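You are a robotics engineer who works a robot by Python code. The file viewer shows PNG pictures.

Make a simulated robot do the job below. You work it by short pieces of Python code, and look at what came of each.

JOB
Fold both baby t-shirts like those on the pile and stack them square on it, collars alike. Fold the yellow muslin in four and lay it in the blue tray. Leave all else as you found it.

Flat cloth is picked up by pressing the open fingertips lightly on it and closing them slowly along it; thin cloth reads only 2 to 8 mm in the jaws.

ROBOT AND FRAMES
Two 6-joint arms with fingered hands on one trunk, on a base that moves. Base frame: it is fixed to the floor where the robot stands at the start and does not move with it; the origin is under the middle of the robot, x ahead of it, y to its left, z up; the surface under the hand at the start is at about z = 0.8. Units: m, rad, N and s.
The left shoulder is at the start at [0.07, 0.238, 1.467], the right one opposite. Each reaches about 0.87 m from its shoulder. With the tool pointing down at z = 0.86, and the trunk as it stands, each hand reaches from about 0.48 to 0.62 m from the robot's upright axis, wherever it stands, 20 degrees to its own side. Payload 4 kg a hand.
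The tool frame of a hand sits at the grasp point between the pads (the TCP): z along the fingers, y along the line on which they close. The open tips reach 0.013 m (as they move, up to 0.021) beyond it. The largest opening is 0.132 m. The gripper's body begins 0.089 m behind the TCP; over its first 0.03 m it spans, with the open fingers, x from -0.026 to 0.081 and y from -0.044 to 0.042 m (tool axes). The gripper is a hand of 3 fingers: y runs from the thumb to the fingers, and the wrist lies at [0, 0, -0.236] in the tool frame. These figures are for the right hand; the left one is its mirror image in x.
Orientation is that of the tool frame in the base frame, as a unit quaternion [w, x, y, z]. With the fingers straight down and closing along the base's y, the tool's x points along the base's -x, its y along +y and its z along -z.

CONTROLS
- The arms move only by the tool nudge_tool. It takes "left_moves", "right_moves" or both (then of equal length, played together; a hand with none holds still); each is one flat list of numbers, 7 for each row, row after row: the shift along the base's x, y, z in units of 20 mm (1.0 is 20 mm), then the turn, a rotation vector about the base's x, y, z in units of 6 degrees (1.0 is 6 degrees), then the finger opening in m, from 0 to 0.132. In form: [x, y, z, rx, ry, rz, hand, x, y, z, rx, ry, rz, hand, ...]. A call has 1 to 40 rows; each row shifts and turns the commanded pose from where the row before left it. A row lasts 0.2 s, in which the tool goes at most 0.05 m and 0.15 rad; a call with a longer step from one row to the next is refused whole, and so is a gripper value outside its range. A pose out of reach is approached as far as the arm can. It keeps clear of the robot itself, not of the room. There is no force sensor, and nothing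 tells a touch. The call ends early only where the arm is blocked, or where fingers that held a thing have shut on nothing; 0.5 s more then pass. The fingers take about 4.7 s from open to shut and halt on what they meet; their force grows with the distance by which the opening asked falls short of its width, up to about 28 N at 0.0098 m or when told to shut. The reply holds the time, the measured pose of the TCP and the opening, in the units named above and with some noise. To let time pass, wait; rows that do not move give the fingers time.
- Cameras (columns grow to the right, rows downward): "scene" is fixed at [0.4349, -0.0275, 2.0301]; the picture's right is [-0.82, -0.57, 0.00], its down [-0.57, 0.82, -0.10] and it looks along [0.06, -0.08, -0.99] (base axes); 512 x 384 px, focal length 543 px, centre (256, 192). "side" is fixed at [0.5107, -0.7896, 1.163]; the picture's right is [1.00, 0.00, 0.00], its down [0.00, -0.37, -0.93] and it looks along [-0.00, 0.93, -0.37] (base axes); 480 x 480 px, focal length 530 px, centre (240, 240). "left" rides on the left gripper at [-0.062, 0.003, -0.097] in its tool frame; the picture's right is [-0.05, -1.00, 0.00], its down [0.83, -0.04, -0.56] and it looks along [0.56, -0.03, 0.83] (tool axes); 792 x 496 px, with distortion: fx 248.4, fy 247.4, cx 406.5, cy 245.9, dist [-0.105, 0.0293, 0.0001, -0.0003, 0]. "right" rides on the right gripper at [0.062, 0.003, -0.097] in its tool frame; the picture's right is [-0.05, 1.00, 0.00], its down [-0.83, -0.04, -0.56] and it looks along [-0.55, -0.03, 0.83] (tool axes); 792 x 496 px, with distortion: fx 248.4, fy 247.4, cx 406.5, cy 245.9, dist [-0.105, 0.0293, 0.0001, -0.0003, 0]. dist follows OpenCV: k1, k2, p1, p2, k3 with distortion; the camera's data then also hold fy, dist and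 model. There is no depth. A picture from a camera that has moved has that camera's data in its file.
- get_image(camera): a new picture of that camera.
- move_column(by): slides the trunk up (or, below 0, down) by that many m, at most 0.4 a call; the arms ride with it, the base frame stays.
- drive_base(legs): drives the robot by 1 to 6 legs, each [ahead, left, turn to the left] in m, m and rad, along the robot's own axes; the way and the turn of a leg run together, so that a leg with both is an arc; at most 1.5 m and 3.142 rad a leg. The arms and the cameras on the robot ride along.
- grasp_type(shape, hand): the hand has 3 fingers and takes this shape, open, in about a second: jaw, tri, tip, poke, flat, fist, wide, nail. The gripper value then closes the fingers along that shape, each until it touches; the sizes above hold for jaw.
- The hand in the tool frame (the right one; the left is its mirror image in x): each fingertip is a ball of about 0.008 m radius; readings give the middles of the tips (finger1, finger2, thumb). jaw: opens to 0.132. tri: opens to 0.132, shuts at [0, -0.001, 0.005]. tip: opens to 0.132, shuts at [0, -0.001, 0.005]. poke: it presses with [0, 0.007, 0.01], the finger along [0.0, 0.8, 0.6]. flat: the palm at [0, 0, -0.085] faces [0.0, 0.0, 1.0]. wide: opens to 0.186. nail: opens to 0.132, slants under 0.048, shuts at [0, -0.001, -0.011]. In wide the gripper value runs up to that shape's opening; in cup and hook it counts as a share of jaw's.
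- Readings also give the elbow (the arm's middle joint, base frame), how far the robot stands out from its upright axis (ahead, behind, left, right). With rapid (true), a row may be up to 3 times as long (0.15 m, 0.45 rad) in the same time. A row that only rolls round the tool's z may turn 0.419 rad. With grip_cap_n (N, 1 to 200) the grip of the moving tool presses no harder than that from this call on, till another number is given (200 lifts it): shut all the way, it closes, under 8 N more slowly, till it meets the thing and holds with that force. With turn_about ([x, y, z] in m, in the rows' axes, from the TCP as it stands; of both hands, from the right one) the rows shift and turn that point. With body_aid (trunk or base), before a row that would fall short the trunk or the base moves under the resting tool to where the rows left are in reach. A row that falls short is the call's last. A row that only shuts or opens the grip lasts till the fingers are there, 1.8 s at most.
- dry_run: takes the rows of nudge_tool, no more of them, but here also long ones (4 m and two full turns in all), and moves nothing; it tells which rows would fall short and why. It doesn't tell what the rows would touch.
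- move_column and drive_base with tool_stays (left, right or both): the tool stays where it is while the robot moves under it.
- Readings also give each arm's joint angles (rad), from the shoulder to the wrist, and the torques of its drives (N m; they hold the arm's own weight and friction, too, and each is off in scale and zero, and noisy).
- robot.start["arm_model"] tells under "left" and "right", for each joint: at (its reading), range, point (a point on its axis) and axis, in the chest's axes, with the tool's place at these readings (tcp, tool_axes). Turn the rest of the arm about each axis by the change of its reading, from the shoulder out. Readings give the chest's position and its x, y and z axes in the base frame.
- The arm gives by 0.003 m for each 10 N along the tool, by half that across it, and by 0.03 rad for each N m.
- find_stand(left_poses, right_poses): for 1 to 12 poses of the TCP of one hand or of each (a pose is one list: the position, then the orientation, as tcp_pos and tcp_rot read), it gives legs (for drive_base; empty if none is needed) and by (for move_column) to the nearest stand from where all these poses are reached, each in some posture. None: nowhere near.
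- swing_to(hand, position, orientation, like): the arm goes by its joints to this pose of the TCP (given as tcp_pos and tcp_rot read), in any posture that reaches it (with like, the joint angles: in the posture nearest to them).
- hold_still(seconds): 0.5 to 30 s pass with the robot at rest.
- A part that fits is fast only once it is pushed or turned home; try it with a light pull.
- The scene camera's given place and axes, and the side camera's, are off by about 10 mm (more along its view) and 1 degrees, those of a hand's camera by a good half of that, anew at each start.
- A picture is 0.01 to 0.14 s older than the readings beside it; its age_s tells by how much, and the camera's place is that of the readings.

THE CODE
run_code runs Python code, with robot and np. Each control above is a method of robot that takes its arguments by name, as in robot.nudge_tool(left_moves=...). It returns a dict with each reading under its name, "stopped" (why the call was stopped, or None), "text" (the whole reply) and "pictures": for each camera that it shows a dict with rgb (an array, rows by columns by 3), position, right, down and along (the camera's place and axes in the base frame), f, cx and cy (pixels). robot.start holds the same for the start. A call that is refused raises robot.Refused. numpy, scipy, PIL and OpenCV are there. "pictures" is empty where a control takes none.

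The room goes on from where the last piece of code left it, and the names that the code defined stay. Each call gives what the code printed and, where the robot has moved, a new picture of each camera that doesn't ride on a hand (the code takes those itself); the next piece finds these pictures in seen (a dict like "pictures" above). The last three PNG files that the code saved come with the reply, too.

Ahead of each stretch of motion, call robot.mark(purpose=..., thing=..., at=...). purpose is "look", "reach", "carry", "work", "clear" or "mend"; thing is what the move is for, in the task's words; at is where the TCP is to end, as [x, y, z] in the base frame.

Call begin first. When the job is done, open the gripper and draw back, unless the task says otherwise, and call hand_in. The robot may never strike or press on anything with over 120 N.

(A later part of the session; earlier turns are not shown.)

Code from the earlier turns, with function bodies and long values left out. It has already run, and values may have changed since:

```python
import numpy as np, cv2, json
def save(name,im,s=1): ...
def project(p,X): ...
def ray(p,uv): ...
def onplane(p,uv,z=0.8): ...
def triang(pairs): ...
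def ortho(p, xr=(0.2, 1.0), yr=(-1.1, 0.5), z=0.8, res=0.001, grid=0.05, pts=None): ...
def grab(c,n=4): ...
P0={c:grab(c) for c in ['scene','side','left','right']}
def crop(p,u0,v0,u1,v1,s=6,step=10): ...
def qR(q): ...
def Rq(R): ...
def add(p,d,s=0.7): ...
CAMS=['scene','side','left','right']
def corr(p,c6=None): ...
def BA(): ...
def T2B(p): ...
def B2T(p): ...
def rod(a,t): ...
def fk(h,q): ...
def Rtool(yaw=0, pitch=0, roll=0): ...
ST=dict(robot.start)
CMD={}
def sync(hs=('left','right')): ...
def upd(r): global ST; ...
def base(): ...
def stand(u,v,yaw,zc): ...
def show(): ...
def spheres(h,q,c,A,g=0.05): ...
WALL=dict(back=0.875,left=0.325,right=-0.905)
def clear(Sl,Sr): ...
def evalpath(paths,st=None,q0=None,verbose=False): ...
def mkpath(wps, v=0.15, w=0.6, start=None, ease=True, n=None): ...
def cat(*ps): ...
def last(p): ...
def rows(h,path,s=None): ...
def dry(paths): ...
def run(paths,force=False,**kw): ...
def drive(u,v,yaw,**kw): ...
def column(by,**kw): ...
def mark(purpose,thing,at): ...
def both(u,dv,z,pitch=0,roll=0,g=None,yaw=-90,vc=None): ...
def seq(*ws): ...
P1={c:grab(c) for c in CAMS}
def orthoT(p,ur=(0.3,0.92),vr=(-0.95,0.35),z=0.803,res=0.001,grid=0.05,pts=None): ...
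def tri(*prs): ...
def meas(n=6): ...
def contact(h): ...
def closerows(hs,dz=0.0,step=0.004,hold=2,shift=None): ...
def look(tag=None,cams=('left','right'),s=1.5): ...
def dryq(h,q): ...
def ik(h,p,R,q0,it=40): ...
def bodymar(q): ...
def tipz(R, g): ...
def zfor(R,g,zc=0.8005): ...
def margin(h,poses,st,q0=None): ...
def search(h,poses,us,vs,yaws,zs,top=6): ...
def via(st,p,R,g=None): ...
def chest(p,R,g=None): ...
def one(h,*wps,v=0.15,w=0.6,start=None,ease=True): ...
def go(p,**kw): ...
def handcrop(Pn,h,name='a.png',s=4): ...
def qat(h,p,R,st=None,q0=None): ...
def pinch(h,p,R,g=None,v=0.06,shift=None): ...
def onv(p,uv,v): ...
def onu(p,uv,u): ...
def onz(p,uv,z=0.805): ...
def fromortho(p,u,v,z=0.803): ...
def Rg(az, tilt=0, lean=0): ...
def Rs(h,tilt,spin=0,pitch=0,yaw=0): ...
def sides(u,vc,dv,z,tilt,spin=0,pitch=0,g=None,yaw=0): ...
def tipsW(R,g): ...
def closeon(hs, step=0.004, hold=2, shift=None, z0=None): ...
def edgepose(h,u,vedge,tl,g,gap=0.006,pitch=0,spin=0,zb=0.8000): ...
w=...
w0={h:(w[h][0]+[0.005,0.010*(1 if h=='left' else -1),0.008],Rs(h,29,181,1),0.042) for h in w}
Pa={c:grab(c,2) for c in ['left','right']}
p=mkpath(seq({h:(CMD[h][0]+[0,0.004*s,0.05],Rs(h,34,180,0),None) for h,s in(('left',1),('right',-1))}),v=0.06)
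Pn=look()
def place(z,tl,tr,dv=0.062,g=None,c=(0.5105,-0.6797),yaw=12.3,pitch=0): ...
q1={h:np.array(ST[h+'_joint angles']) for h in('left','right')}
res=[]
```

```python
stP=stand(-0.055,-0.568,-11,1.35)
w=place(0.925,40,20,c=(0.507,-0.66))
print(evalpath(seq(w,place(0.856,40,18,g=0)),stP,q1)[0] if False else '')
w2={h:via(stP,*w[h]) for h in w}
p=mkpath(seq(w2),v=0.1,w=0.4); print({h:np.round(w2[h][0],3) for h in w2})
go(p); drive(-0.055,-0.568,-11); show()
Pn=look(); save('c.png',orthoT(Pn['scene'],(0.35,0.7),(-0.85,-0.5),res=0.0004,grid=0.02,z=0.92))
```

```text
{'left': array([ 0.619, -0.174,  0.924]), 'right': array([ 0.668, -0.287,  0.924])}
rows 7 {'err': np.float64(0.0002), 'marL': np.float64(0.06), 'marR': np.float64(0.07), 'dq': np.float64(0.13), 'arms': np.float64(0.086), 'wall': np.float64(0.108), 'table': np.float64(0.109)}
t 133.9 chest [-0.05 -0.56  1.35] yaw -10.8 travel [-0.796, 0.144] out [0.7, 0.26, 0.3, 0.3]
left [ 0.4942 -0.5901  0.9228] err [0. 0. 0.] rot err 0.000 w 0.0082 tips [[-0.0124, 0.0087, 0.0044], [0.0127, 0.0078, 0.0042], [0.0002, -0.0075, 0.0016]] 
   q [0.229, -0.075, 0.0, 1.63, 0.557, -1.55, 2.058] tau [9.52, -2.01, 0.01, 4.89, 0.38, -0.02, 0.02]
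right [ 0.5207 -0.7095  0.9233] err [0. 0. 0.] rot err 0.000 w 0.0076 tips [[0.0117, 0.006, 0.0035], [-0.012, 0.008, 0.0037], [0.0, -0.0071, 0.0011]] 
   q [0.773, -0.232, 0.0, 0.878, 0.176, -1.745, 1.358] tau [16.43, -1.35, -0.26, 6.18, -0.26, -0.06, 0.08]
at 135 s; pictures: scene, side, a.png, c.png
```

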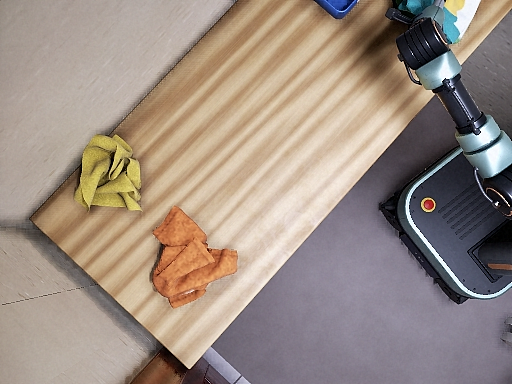

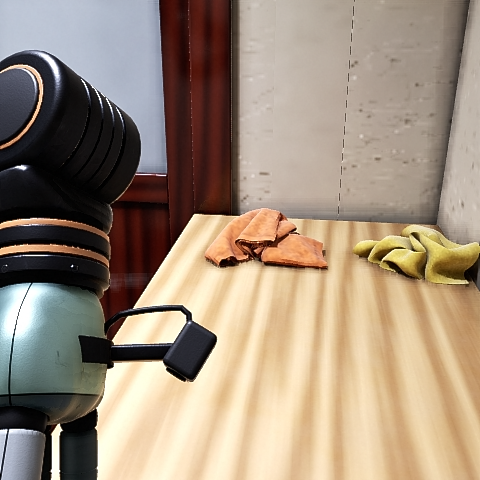

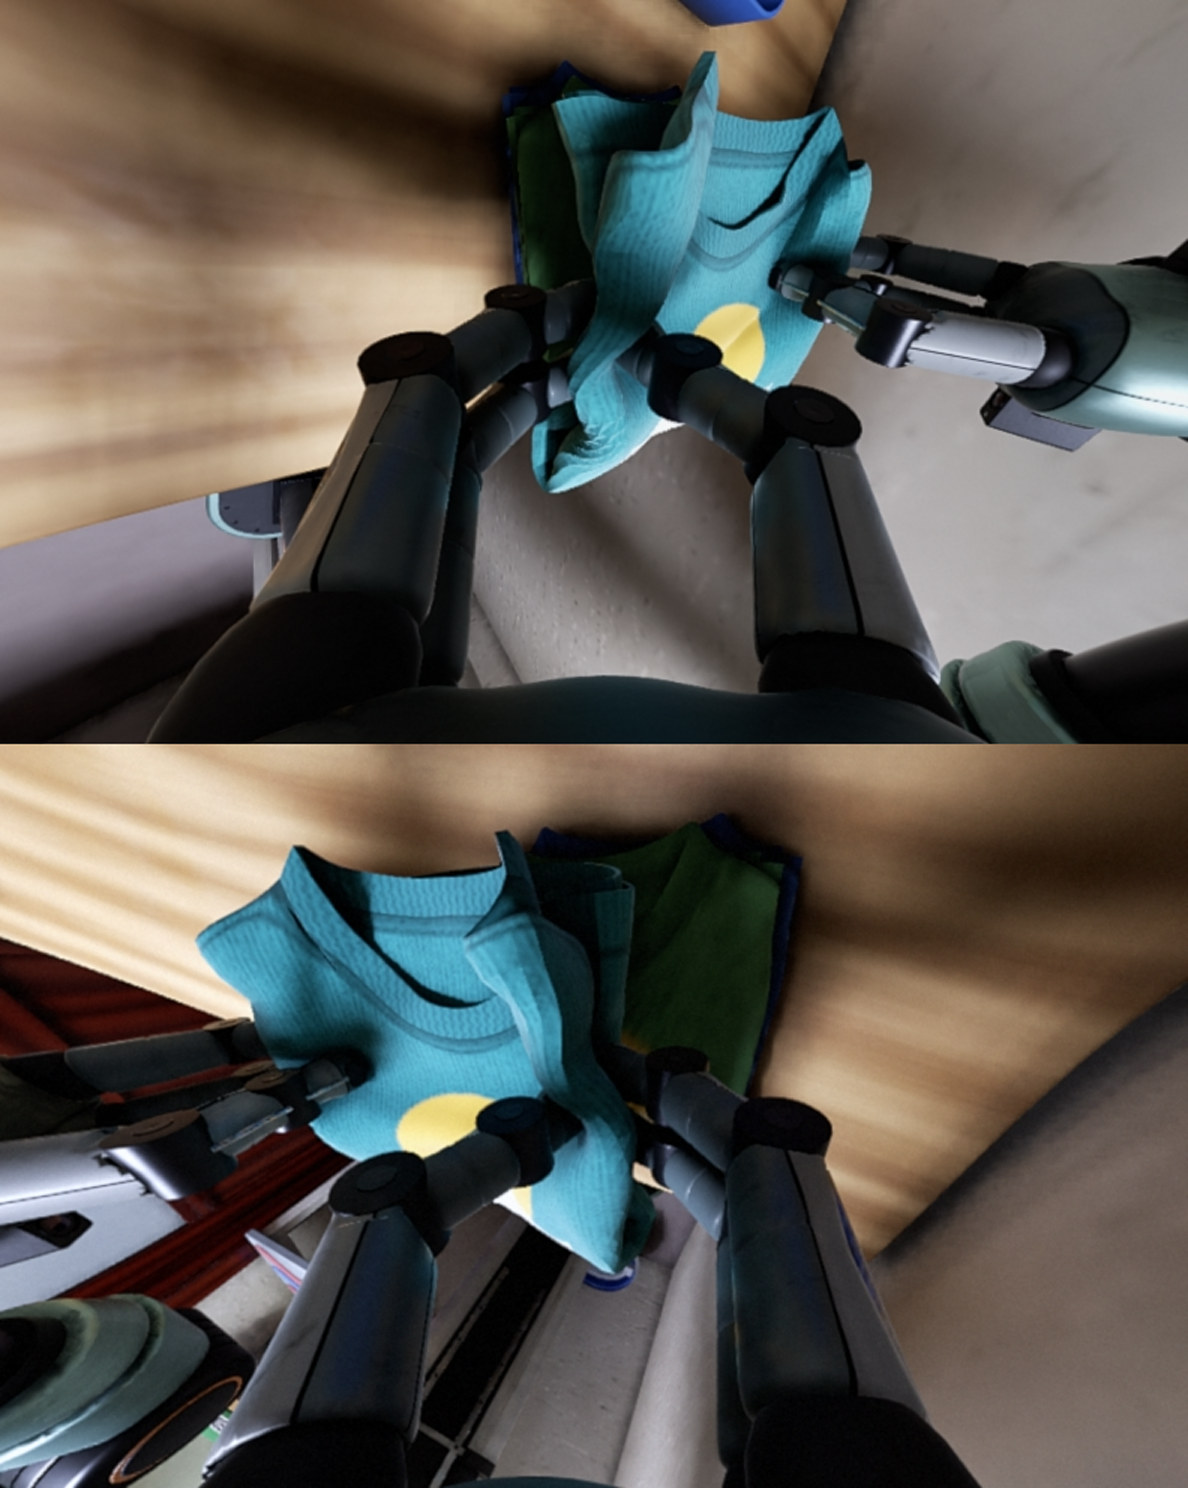

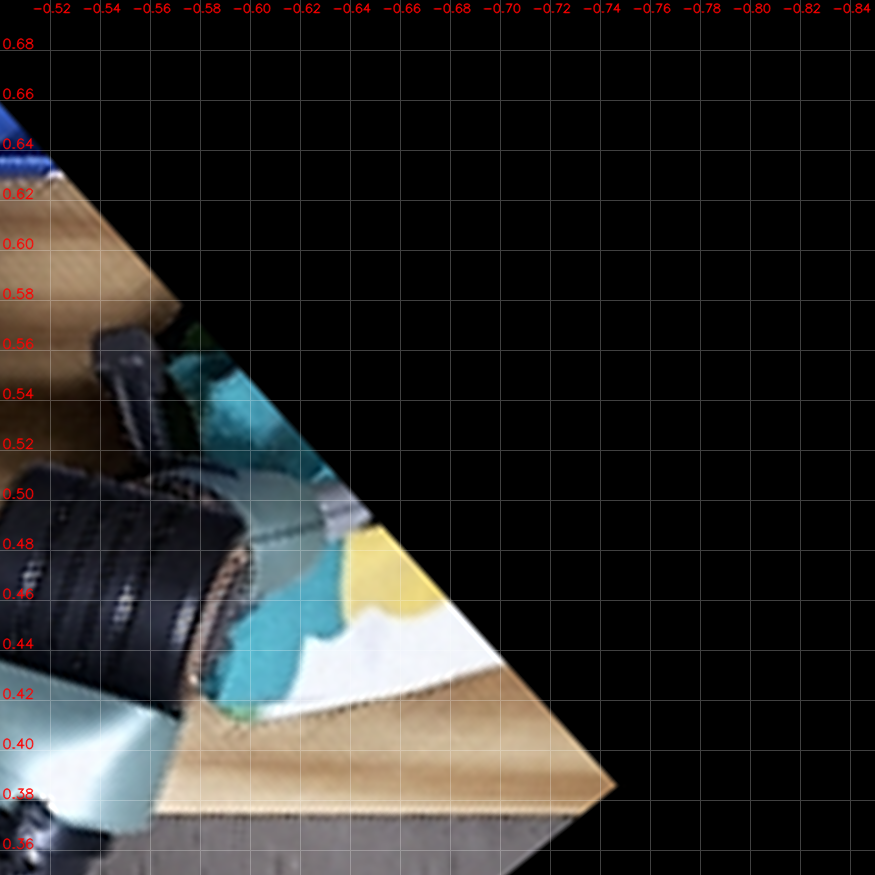

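```python
print(tri((Pn['left'],(339,79)),(P1['right'],(337,171)),(P0['right'],(121,212))))
print(tri((Pn['right'],(521,91)),(P1['right'],(232,200))))
print(tri((Pn['right'],(467,52)),(P1['right'],(265,207.5)),(P0['right'],(74,235.5))))
print([onz(Pn['left'],uv,0.83) for uv in[(339,79),(350,180)]],[onz(Pn['right'],uv,0.83) for uv in[(521,91),(497,225)]])
p=mkpath(seq(place(0.90,42,18),place(0.872,42,18)),v=0.07)
print(evalpath(p)[0]); print(dry(p)); print(dry(mkpath(seq(place(0.856,42,18)))))
```

```text
(array([ 0.5527, -0.5958,  0.8413]), array([0.002 , 0.0039, 0.0044]))
(array([ 0.5856, -0.7473,  0.8301]), array([0.0001, 0.0001]))
(array([ 0.6004, -0.7091,  0.8271]), array([0.0008, 0.0014, 0.0009]))
[array([ 0.5543, -0.599 ,  0.83  ]), array([ 0.4887, -0.6171,  0.83  ])] [array([ 0.5857, -0.7473,  0.83  ]), array([ 0.495 , -0.7637,  0.83  ])]
{'err': np.float64(0.0001), 'marL': np.float64(0.0), 'marR': np.float64(0.08), 'dq': np.float64(0.06), 'arms': np.float64(0.086), 'wall': np.float64(0.029), 'table': np.float64(0.103)}
every row is in reach
left fingertips at the last pose, as now bent (base frame): [[0.431, -0.67, 0.865], [0.407, -0.672, 0.865], [0.42, -0.682, 0.877]]
right fingertips at the last pose, as now bent (base frame): [[0.444, -0.801, 0.868], [0.421, -0.805, 0.866], [0.431, -0.791, 0.874]]
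every row is in reach
left fingertips at the last pose, as now bent (base frame): [[0.431, -0.67, 0.849], [0.408, -0.673, 0.849], [0.421, -0.682, 0.861]]
right fingertips at the last pose, as now bent (base frame): [[0.444, -0.802, 0.852], [0.421, -0.805, 0.851], [0.431, -0.791, 0.858]]
at 135 s; pictures: scene, side
```

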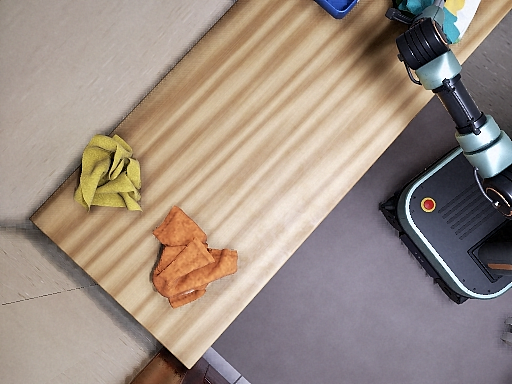

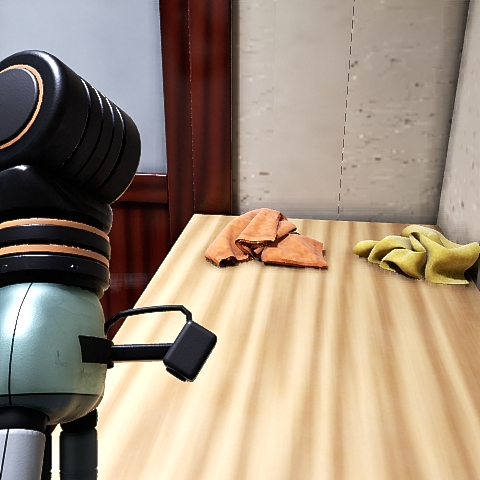

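```python
cP=(0.512,-0.6825)
mark('carry','teal baby t-shirt',[0.499,-0.622,0.856])
p=mkpath(seq(place(0.898,42,18,c=cP),place(0.855,42,18,c=cP)),v=0.06)
go(p); show()
Pn=look(); save('c.png',orthoT(Pn['scene'],(0.35,0.7),(-0.85,-0.5),res=0.0004,grid=0.02,z=0.865))
```

```text
rows 9 {'err': np.float64(0.0002), 'marL': np.float64(-0.0), 'marR': np.float64(0.08), 'dq': np.float64(0.08), 'arms': np.float64(0.086), 'wall': np.float64(0.026), 'table': np.float64(0.086)}
t 136.8 chest [-0.054 -0.563  1.35 ] yaw -10.8 travel [-0.796, 0.144] out [0.7, 0.26, 0.3, 0.3]
left [ 0.4967 -0.6246  0.8572] err [-2.1 -2.7  2.2] rot err 0.003 w 0.0082 tips [[-0.0124, 0.0087, 0.0044], [0.0127, 0.0078, 0.0042], [-0.0003, -0.0088, 0.0015]] 
   q [0.237, -0.12, 0.0, 1.379, 0.56, -1.326, 1.925] tau [7.74, -0.48, -0.27, 3.77, -0.18, 0.01, -0.05]
right [ 0.5238 -0.7455  0.8584] err [-1.4 -2.4  3.4] rot err 0.009 w 0.0076 tips [[0.0117, 0.006, 0.0035], [-0.012, 0.008, 0.0037], [0.0, -0.0071, 0.0011]] 
   q [0.853, -0.162, 0.0, 0.543, 0.202, -1.491, 1.265] tau [15.48, 0.23, -0.17, 4.57, -0.63, 0.19, 0.06]
at 141 s; pictures: scene, side, a.png, c.png
```

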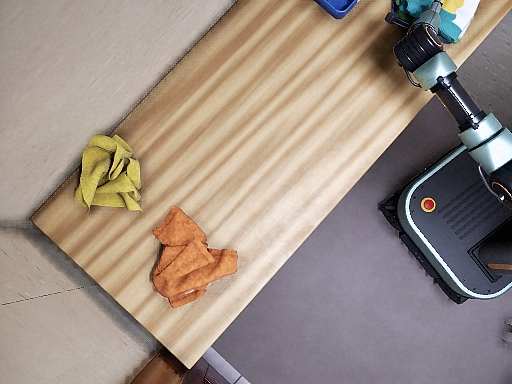

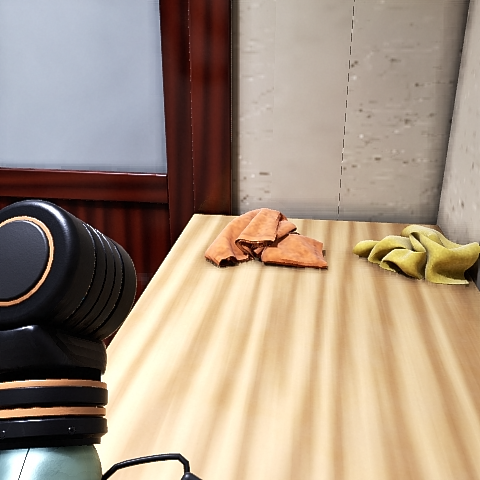

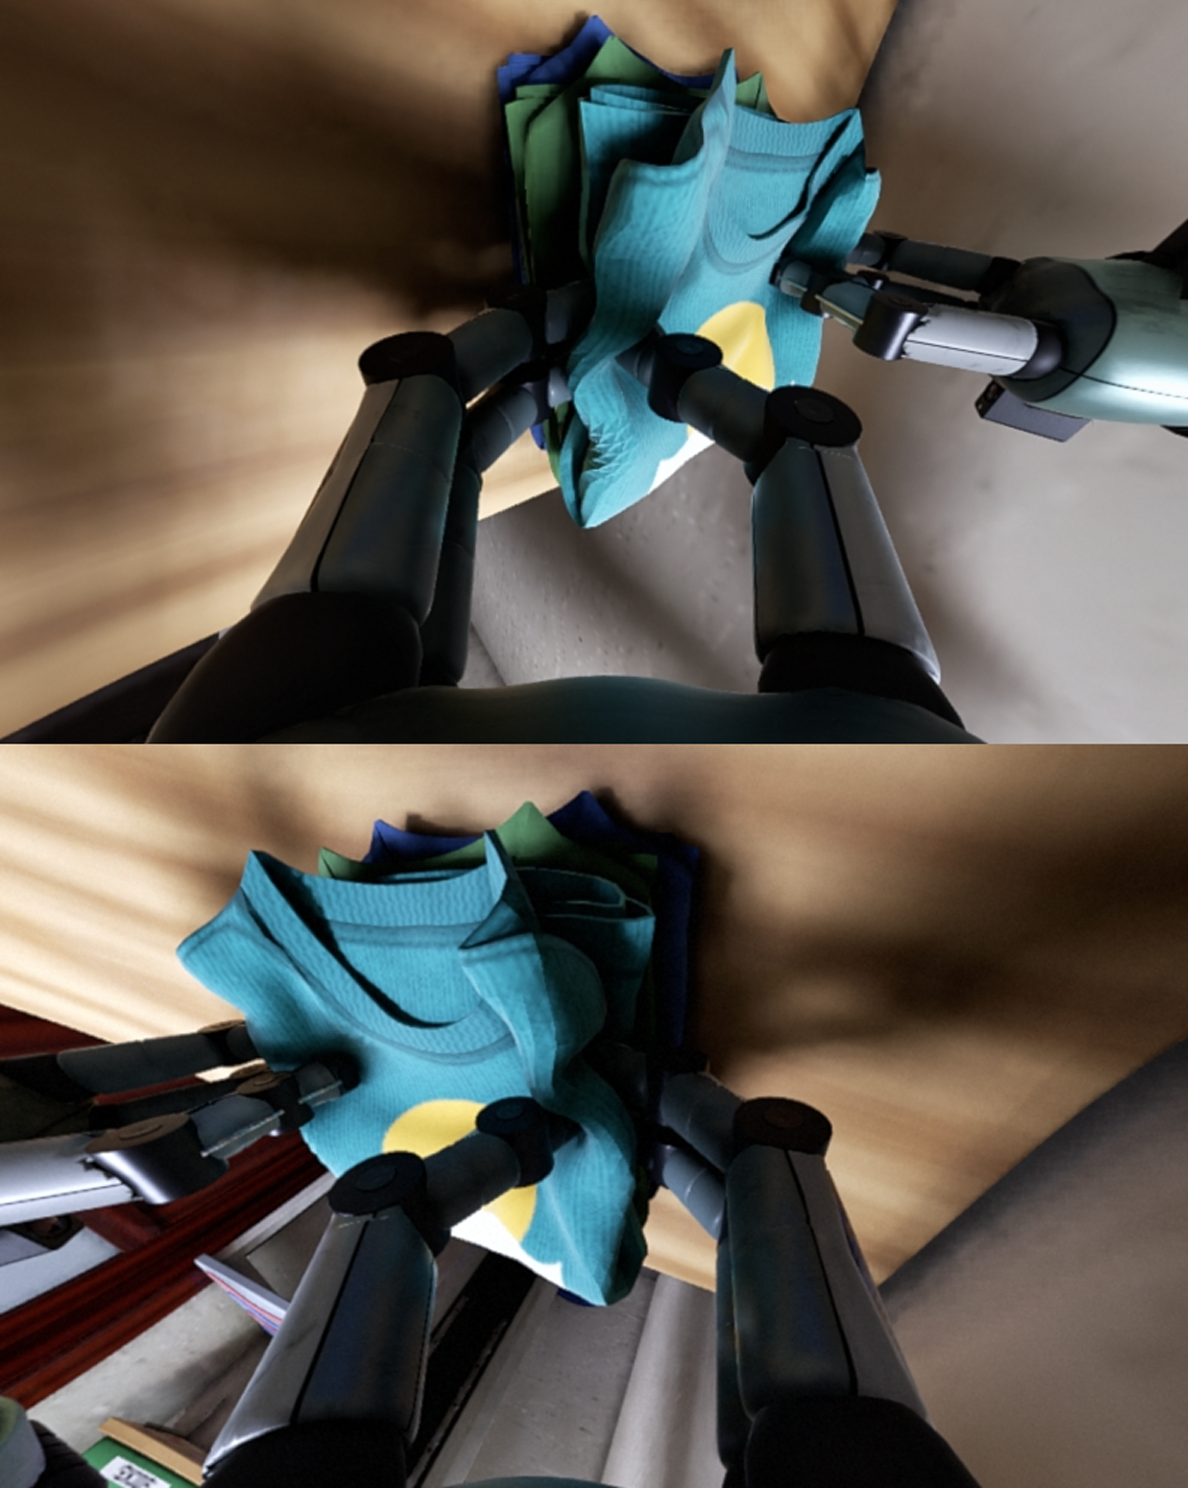

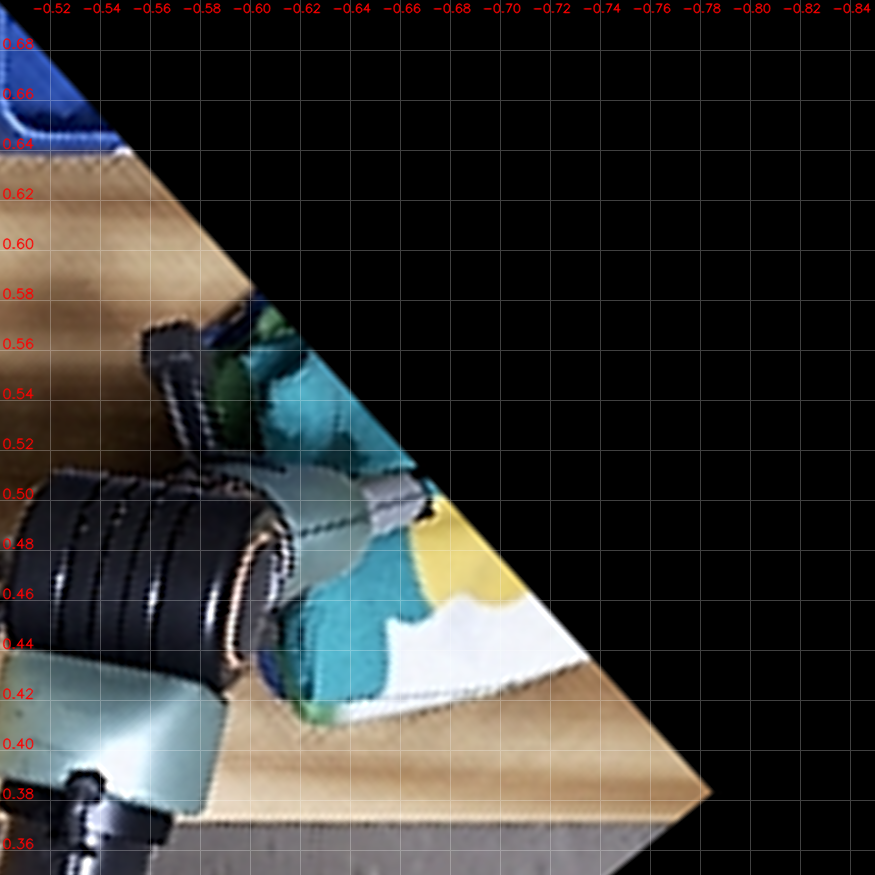

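```python
def atbottom(w,zb):
    return {h:(np.array([w[h][0][0],w[h][0][1],zfor(w[h][1],w[h][2],zb)]),w[h][1],w[h][2]) for h in w}
cP=(0.512,-0.681)
mark('clear','teal baby t-shirt',[0.49,-0.59,0.93])
p=mkpath(seq(atbottom(place(0,42,18,dv=0.063,g=0.0,c=cP),0.8435),atbottom(place(0,42,17,dv=0.067,g=0.02,c=cP),0.8455),atbottom(place(0,40,14,dv=0.076,g=0.036,c=cP),0.847),place(0.90,38,12,dv=0.085,g=0.04,c=cP),place(0.94,38,12,dv=0.085,g=0.04,c=cP)),v=0.08)
go(p); show()
Pn=look(); save('c.png',np.hstack([orthoT(Pn[c],(0.38,0.64),(-0.82,-0.56),res=0.0005,grid=0.02,z=0.865) for c in ['left','right','scene']]))
```

```text
rows 13 {'err': np.float64(0.0002), 'marL': np.float64(0.03), 'marR': np.float64(0.11), 'dq': np.float64(0.09), 'arms': np.float64(0.079), 'wall': np.float64(0.027), 'table': np.float64(0.092)}
t 145.2 chest [-0.052 -0.564  1.35 ] yaw -10.8 travel [-0.796, 0.144] out [0.71, 0.26, 0.3, 0.3]
left [ 0.4916 -0.6005  0.9406] err [-2.3 -2.6  0.6] rot err 0.005 w 0.0399 tips [[-0.0124, 0.0279, 0.0053], [0.012, 0.0274, 0.0037], [-0.0001, -0.0292, 0.0032]] 
   q [0.248, -0.12, 0.0, 1.67, 0.478, -1.613, 2.08] tau [10.15, -2.26, -0.29, 4.3, 0.54, 0.21, 0.02]
right [ 0.5293 -0.7662  0.9414] err [-0.9 -2.1  1.4] rot err 0.010 w 0.0397 tips [[0.0119, 0.0279, 0.005], [-0.0117, 0.0282, 0.0049], [-0.0001, -0.0292, 0.0041]] 
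   q [0.796, -0.19, 0.0, 0.932, 0.08, -1.787, 1.325] tau [17.03, -3.33, -0.29, 5.99, 0.14, -0.01, 0.08]
at 145 s; pictures: scene, side, a.png, c.png
```

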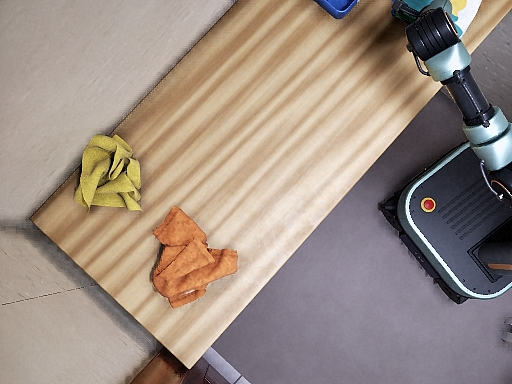

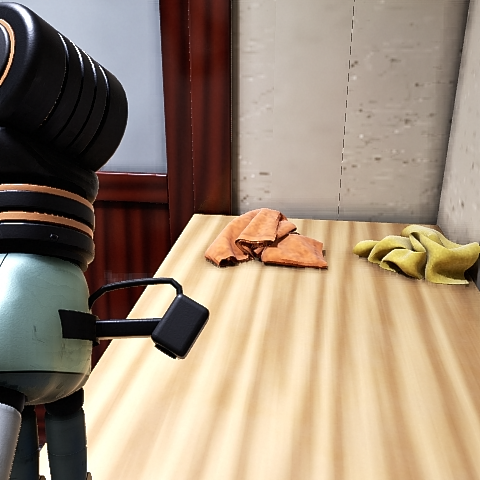

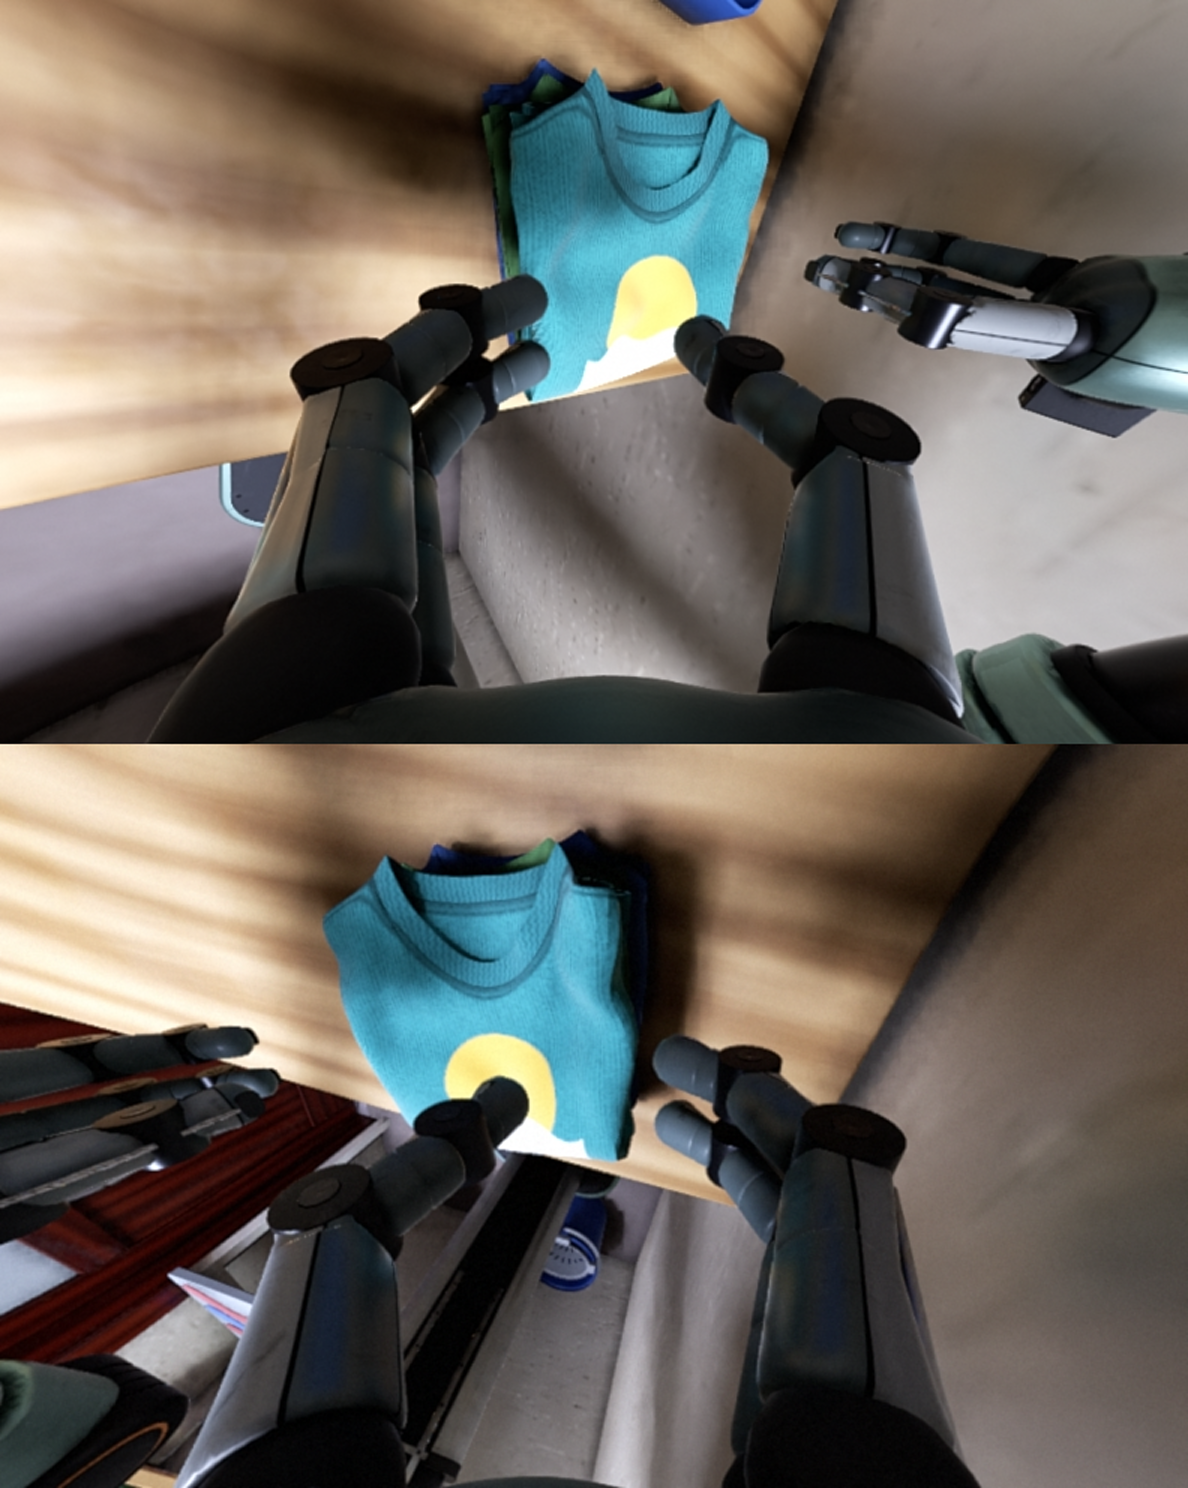

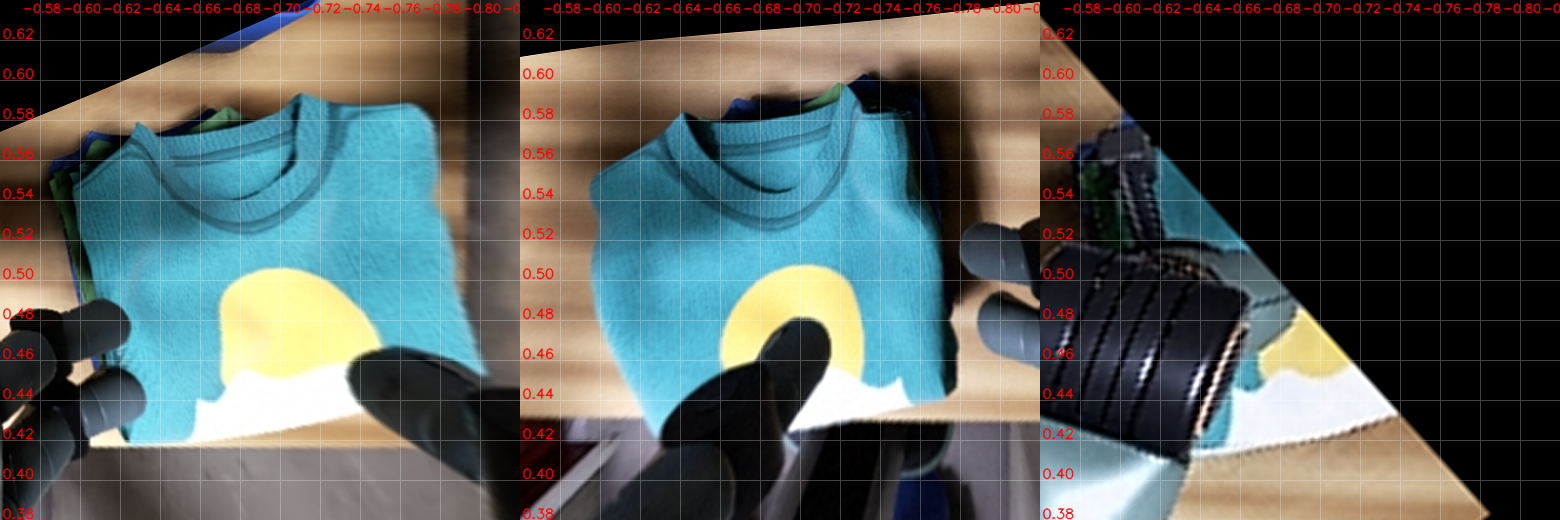

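```python
Q={c:grab(c,10) for c in ['scene','side']}
save('a.png',orthoT(Q['scene'],(0.40,0.70),(0.0,0.30),z=0.825,res=0.00028,grid=0.02))
save('b.png',crop(Q['side'],195,195,340,280,10,10))
save('c.png',np.hstack([orthoT(P0['left'],(0.40,0.70),(0.0,0.30),z=0.825,res=0.0004,grid=0),orthoT(P0['right'],(0.40,0.70),(0.0,0.30),z=0.825,res=0.0004,grid=0)]))
```

```text
at 145 s; pictures: a.png, b.png, c.png
```

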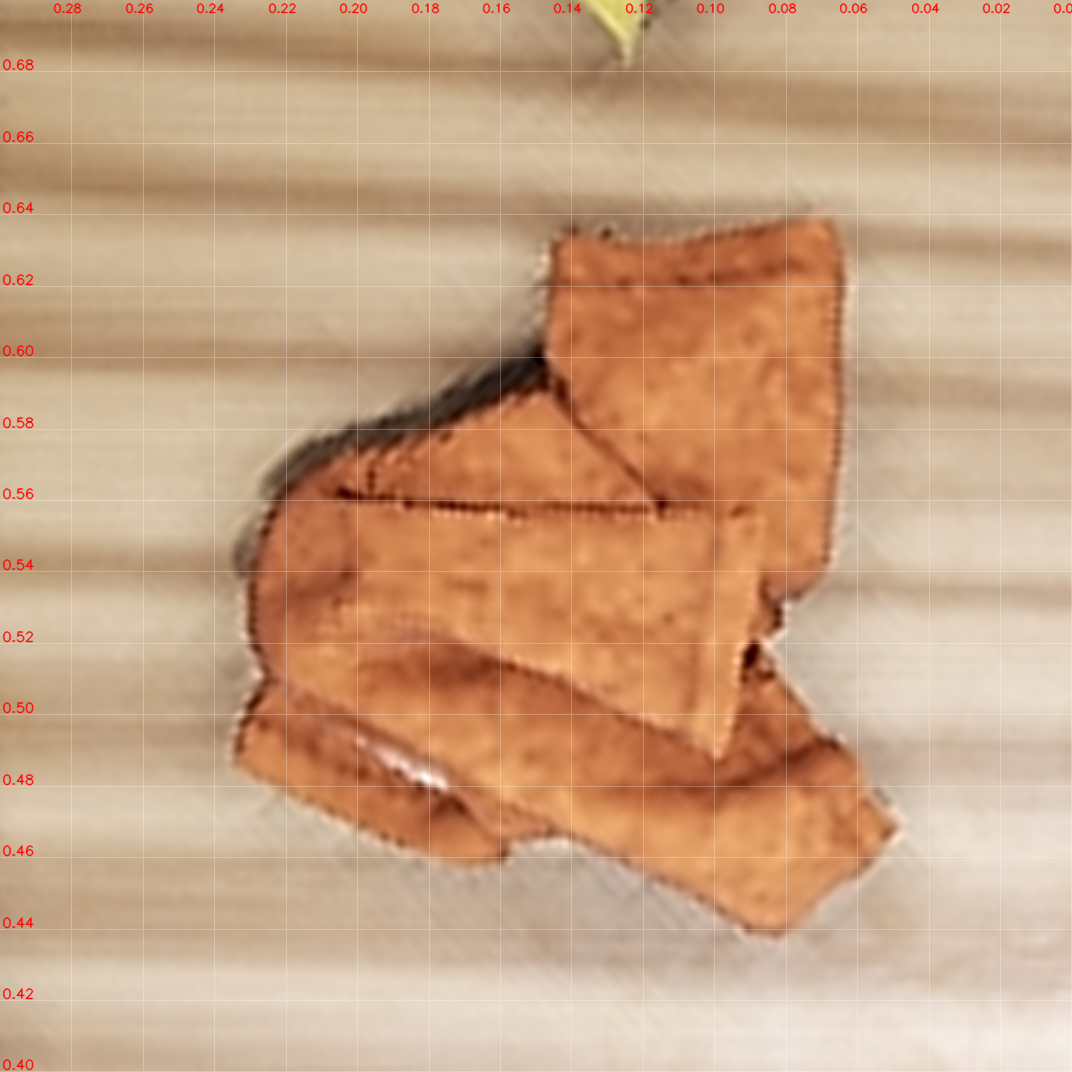

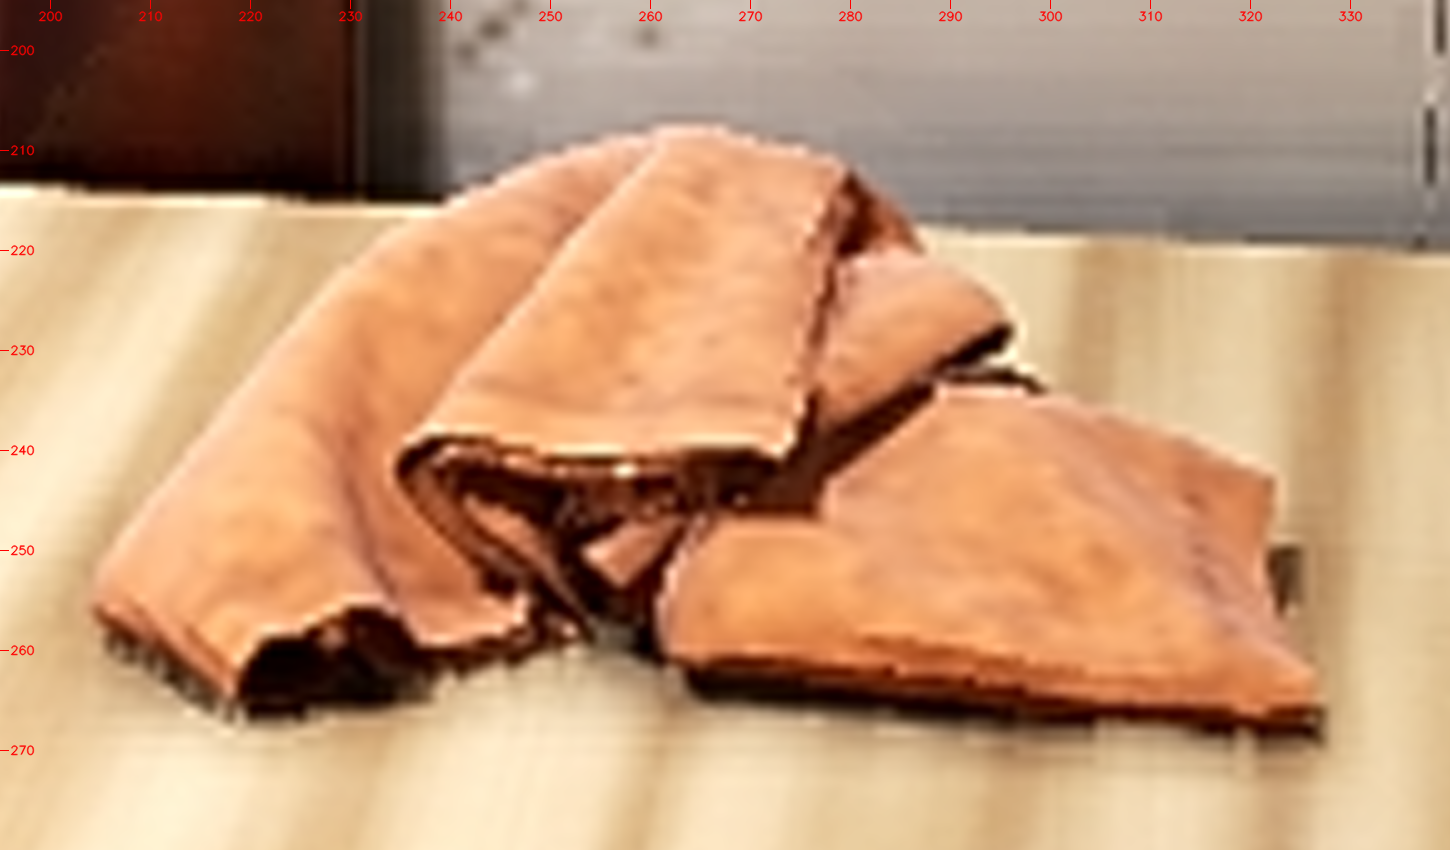

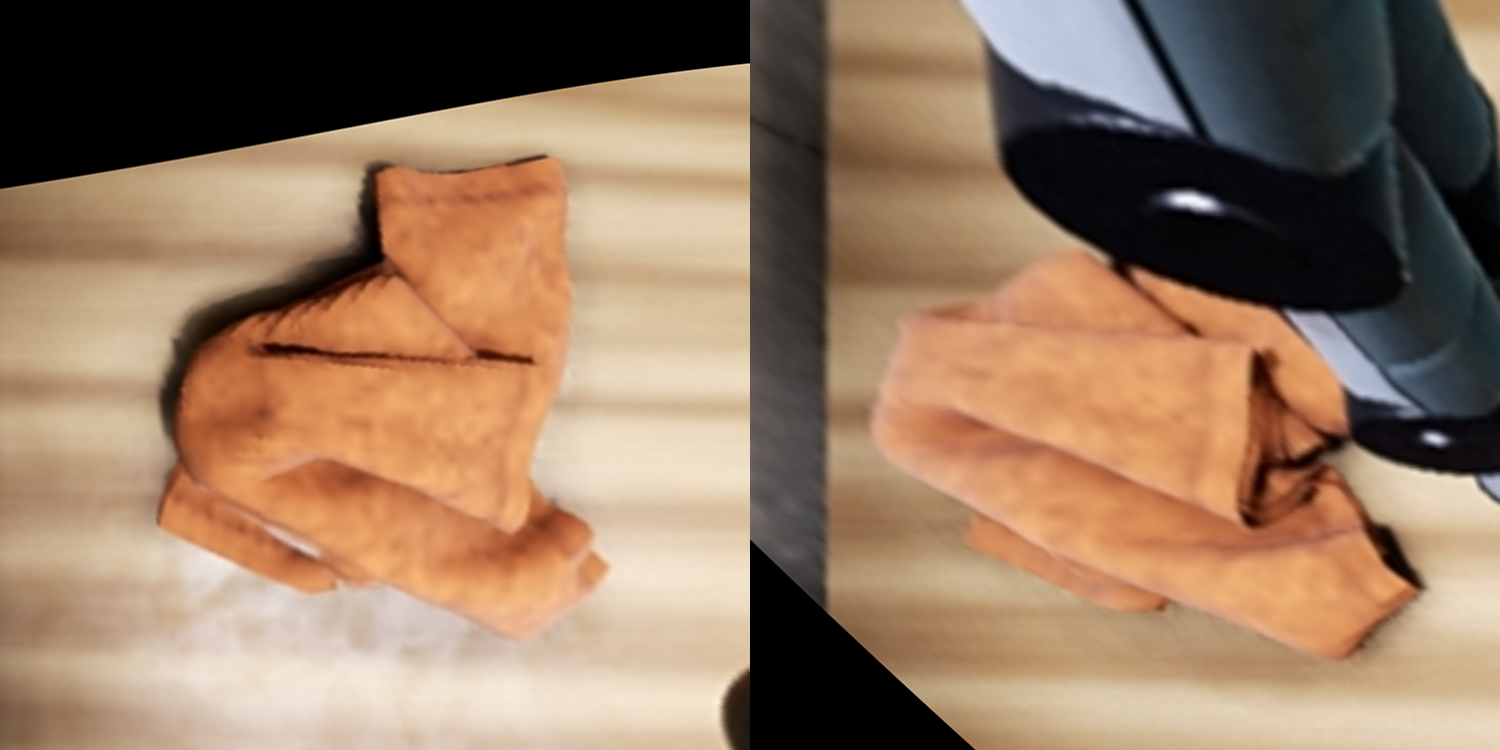

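```python
S0=Q['scene']
print('H1',tri((Q['side'],(274.5,240.5)),(S0,fromortho(S0,0.5565,0.087,0.825)),(P0['right'],(613,241)),(P0['left'],(532,116))))
print('C near',tri((Q['side'],(236,240)),(S0,fromortho(S0,0.488,0.099,0.825)),(P0['right'],(640.5,195))))
print('seam back',tri((Q['side'],(279.5,212.5)),(S0,fromortho(S0,0.562,0.205,0.825)),(P0['left'],(446,90))))
print('A root',tri((Q['side'],(263,260)),(S0,fromortho(S0,0.54,0.068,0.825))), onv(Q['side'],(270,247),0.10))
print('H2?',tri((Q['side'],(205,255.5)),(S0,fromortho(S0,0.438,0.085,0.825)),(P0['right'],(638,151))))
print('D tip',tri((Q['side'],(219,265)),(S0,fromortho(S0,0.467,0.05,0.825)),(P0['right'],(603,172))))
print('top',onv(Q['side'],(263,207.5),0.2))
```

```text
H1 (array([0.5556, 0.0889, 0.8358]), array([0.0014, 0.0025, 0.0016, 0.0031]))
C near (array([0.4889, 0.0985, 0.8298]), array([0.0017, 0.0011, 0.0013]))
seam back (array([0.5591, 0.1999, 0.849 ]), array([0.0018, 0.0016, 0.0019]))
A root (array([0.54  , 0.0684, 0.8105]), array([0.0013, 0.0013])) [0.5477 0.1    0.8208]
H2? (array([0.4385, 0.0859, 0.8047]), array([0.0008, 0.0006, 0.0006]))
D tip (array([0.4685, 0.0501, 0.8053]), array([0.0004, 0.0011, 0.0009]))
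top [0.5269 0.2    0.8567]
at 145 s; pictures: none, as the robot has not moved
```

```python
import inspect
show()
P=look(cams=('scene','side'))
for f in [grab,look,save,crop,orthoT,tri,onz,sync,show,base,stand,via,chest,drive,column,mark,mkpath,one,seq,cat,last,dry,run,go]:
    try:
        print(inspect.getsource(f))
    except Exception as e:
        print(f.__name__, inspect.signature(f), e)
```

```text
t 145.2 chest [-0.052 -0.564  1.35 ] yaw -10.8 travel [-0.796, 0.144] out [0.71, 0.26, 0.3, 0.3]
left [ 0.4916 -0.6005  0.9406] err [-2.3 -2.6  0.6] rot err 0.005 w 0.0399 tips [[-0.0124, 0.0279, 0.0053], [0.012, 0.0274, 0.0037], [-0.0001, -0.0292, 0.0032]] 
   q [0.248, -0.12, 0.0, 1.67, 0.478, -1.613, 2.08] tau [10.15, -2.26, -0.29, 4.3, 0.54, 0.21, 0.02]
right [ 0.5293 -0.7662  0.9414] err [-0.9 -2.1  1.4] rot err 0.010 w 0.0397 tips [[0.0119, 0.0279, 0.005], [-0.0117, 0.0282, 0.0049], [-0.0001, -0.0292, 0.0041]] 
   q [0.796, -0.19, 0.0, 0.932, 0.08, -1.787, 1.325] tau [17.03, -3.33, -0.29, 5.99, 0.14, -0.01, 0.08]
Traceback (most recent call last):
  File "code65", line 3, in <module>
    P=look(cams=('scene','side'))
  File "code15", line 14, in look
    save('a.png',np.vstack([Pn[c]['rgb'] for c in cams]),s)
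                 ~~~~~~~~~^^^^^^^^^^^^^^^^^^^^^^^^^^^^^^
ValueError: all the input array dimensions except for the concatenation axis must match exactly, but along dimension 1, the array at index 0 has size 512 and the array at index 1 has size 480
at 145 s; pictures: none, as the robot has not moved
```

```python
p=grab('scene',4); save('a.png',p['rgb'],2)
```

```text
at 145 s; pictures: a.png
```

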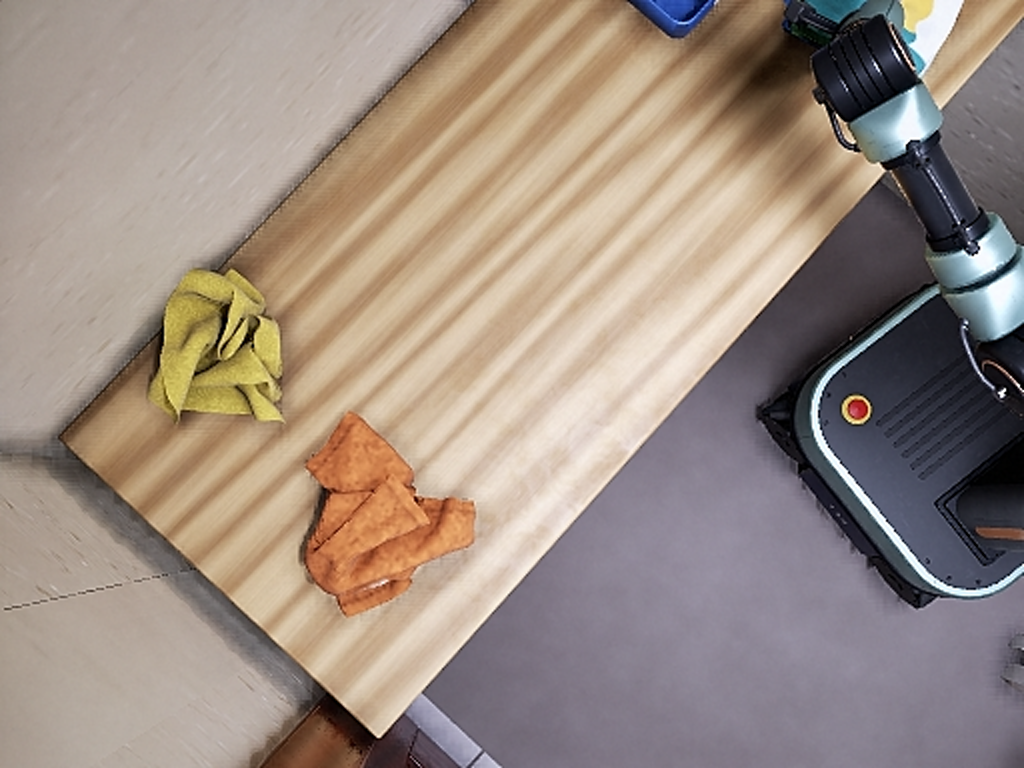

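```python
Ps=grab('scene',10); Pd=grab('side',10)
save('a.png',orthoT(Ps,(0.38,0.70),(-0.02,0.30),0.83,0.00035,0.02))
save('b.png',Pd['rgb'],2)
print(project(corr(Pd),T2B([0.54,0.14,0.83])))
```

```text
[267.35062603 233.14616115]
at 145 s; pictures: a.png, b.png
```

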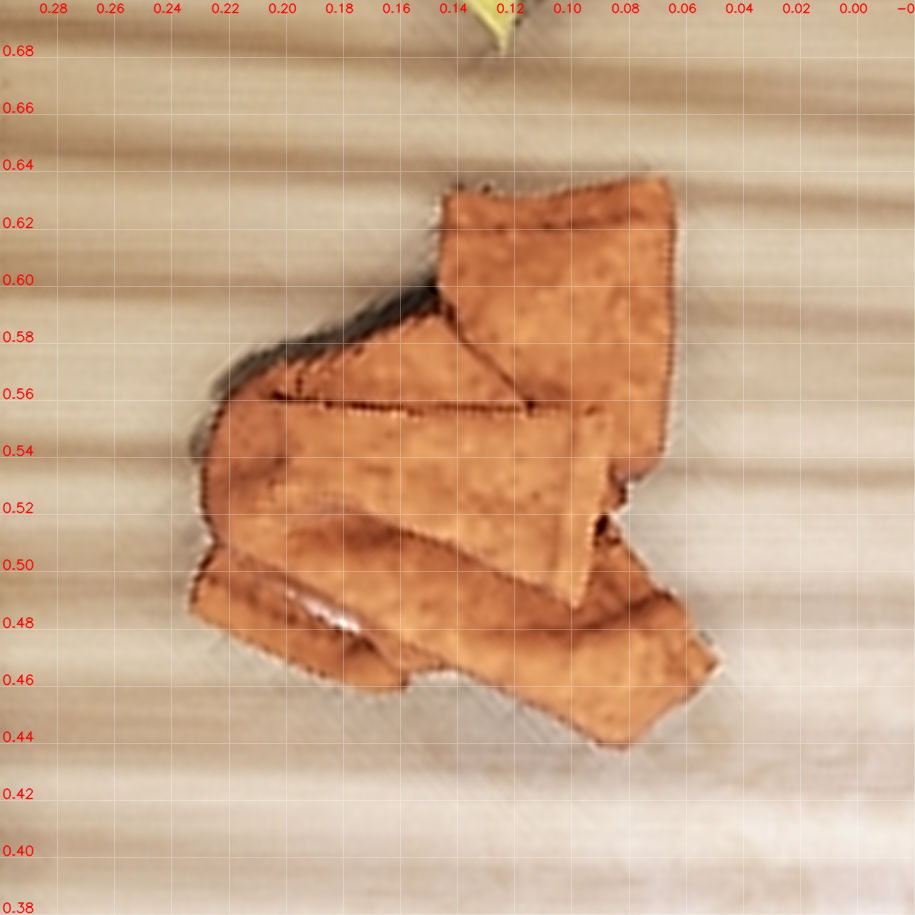

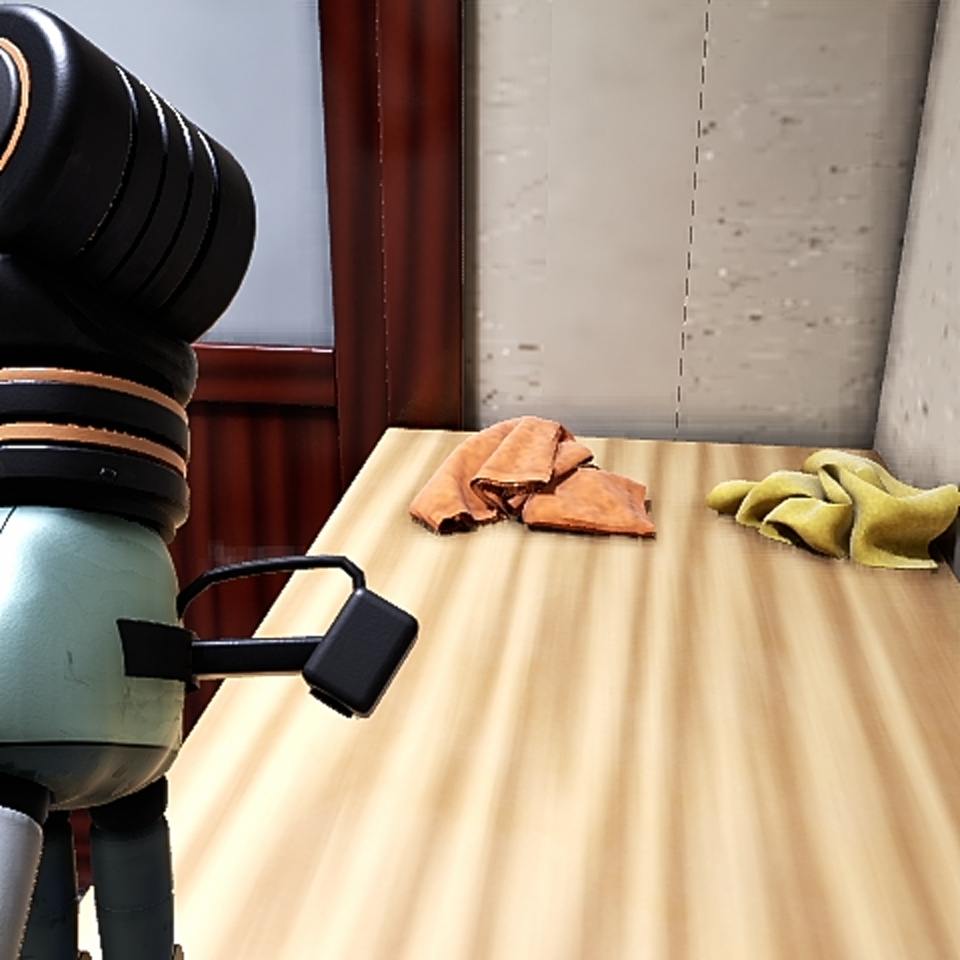

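```python
Pd=grab('side',16)
save('a.png',crop(Pd,198,198,338,278,s=9,step=10))
for n,X in dict(H1=(0.556,0.089,0.836),H2=(0.4385,0.086,0.805),h3=(0.469,0.05,0.803),h4=(0.489,0.099,0.83)).items(): print(n,project(corr(Pd),T2B(X)))
```

```text
H1 [274.80541056 241.24712349]
H2 [204.60706407 255.57718032]
h3 [219.08143629 266.46638889]
h4 [235.26206254 240.42841533]
at 145 s; pictures: a.png
```

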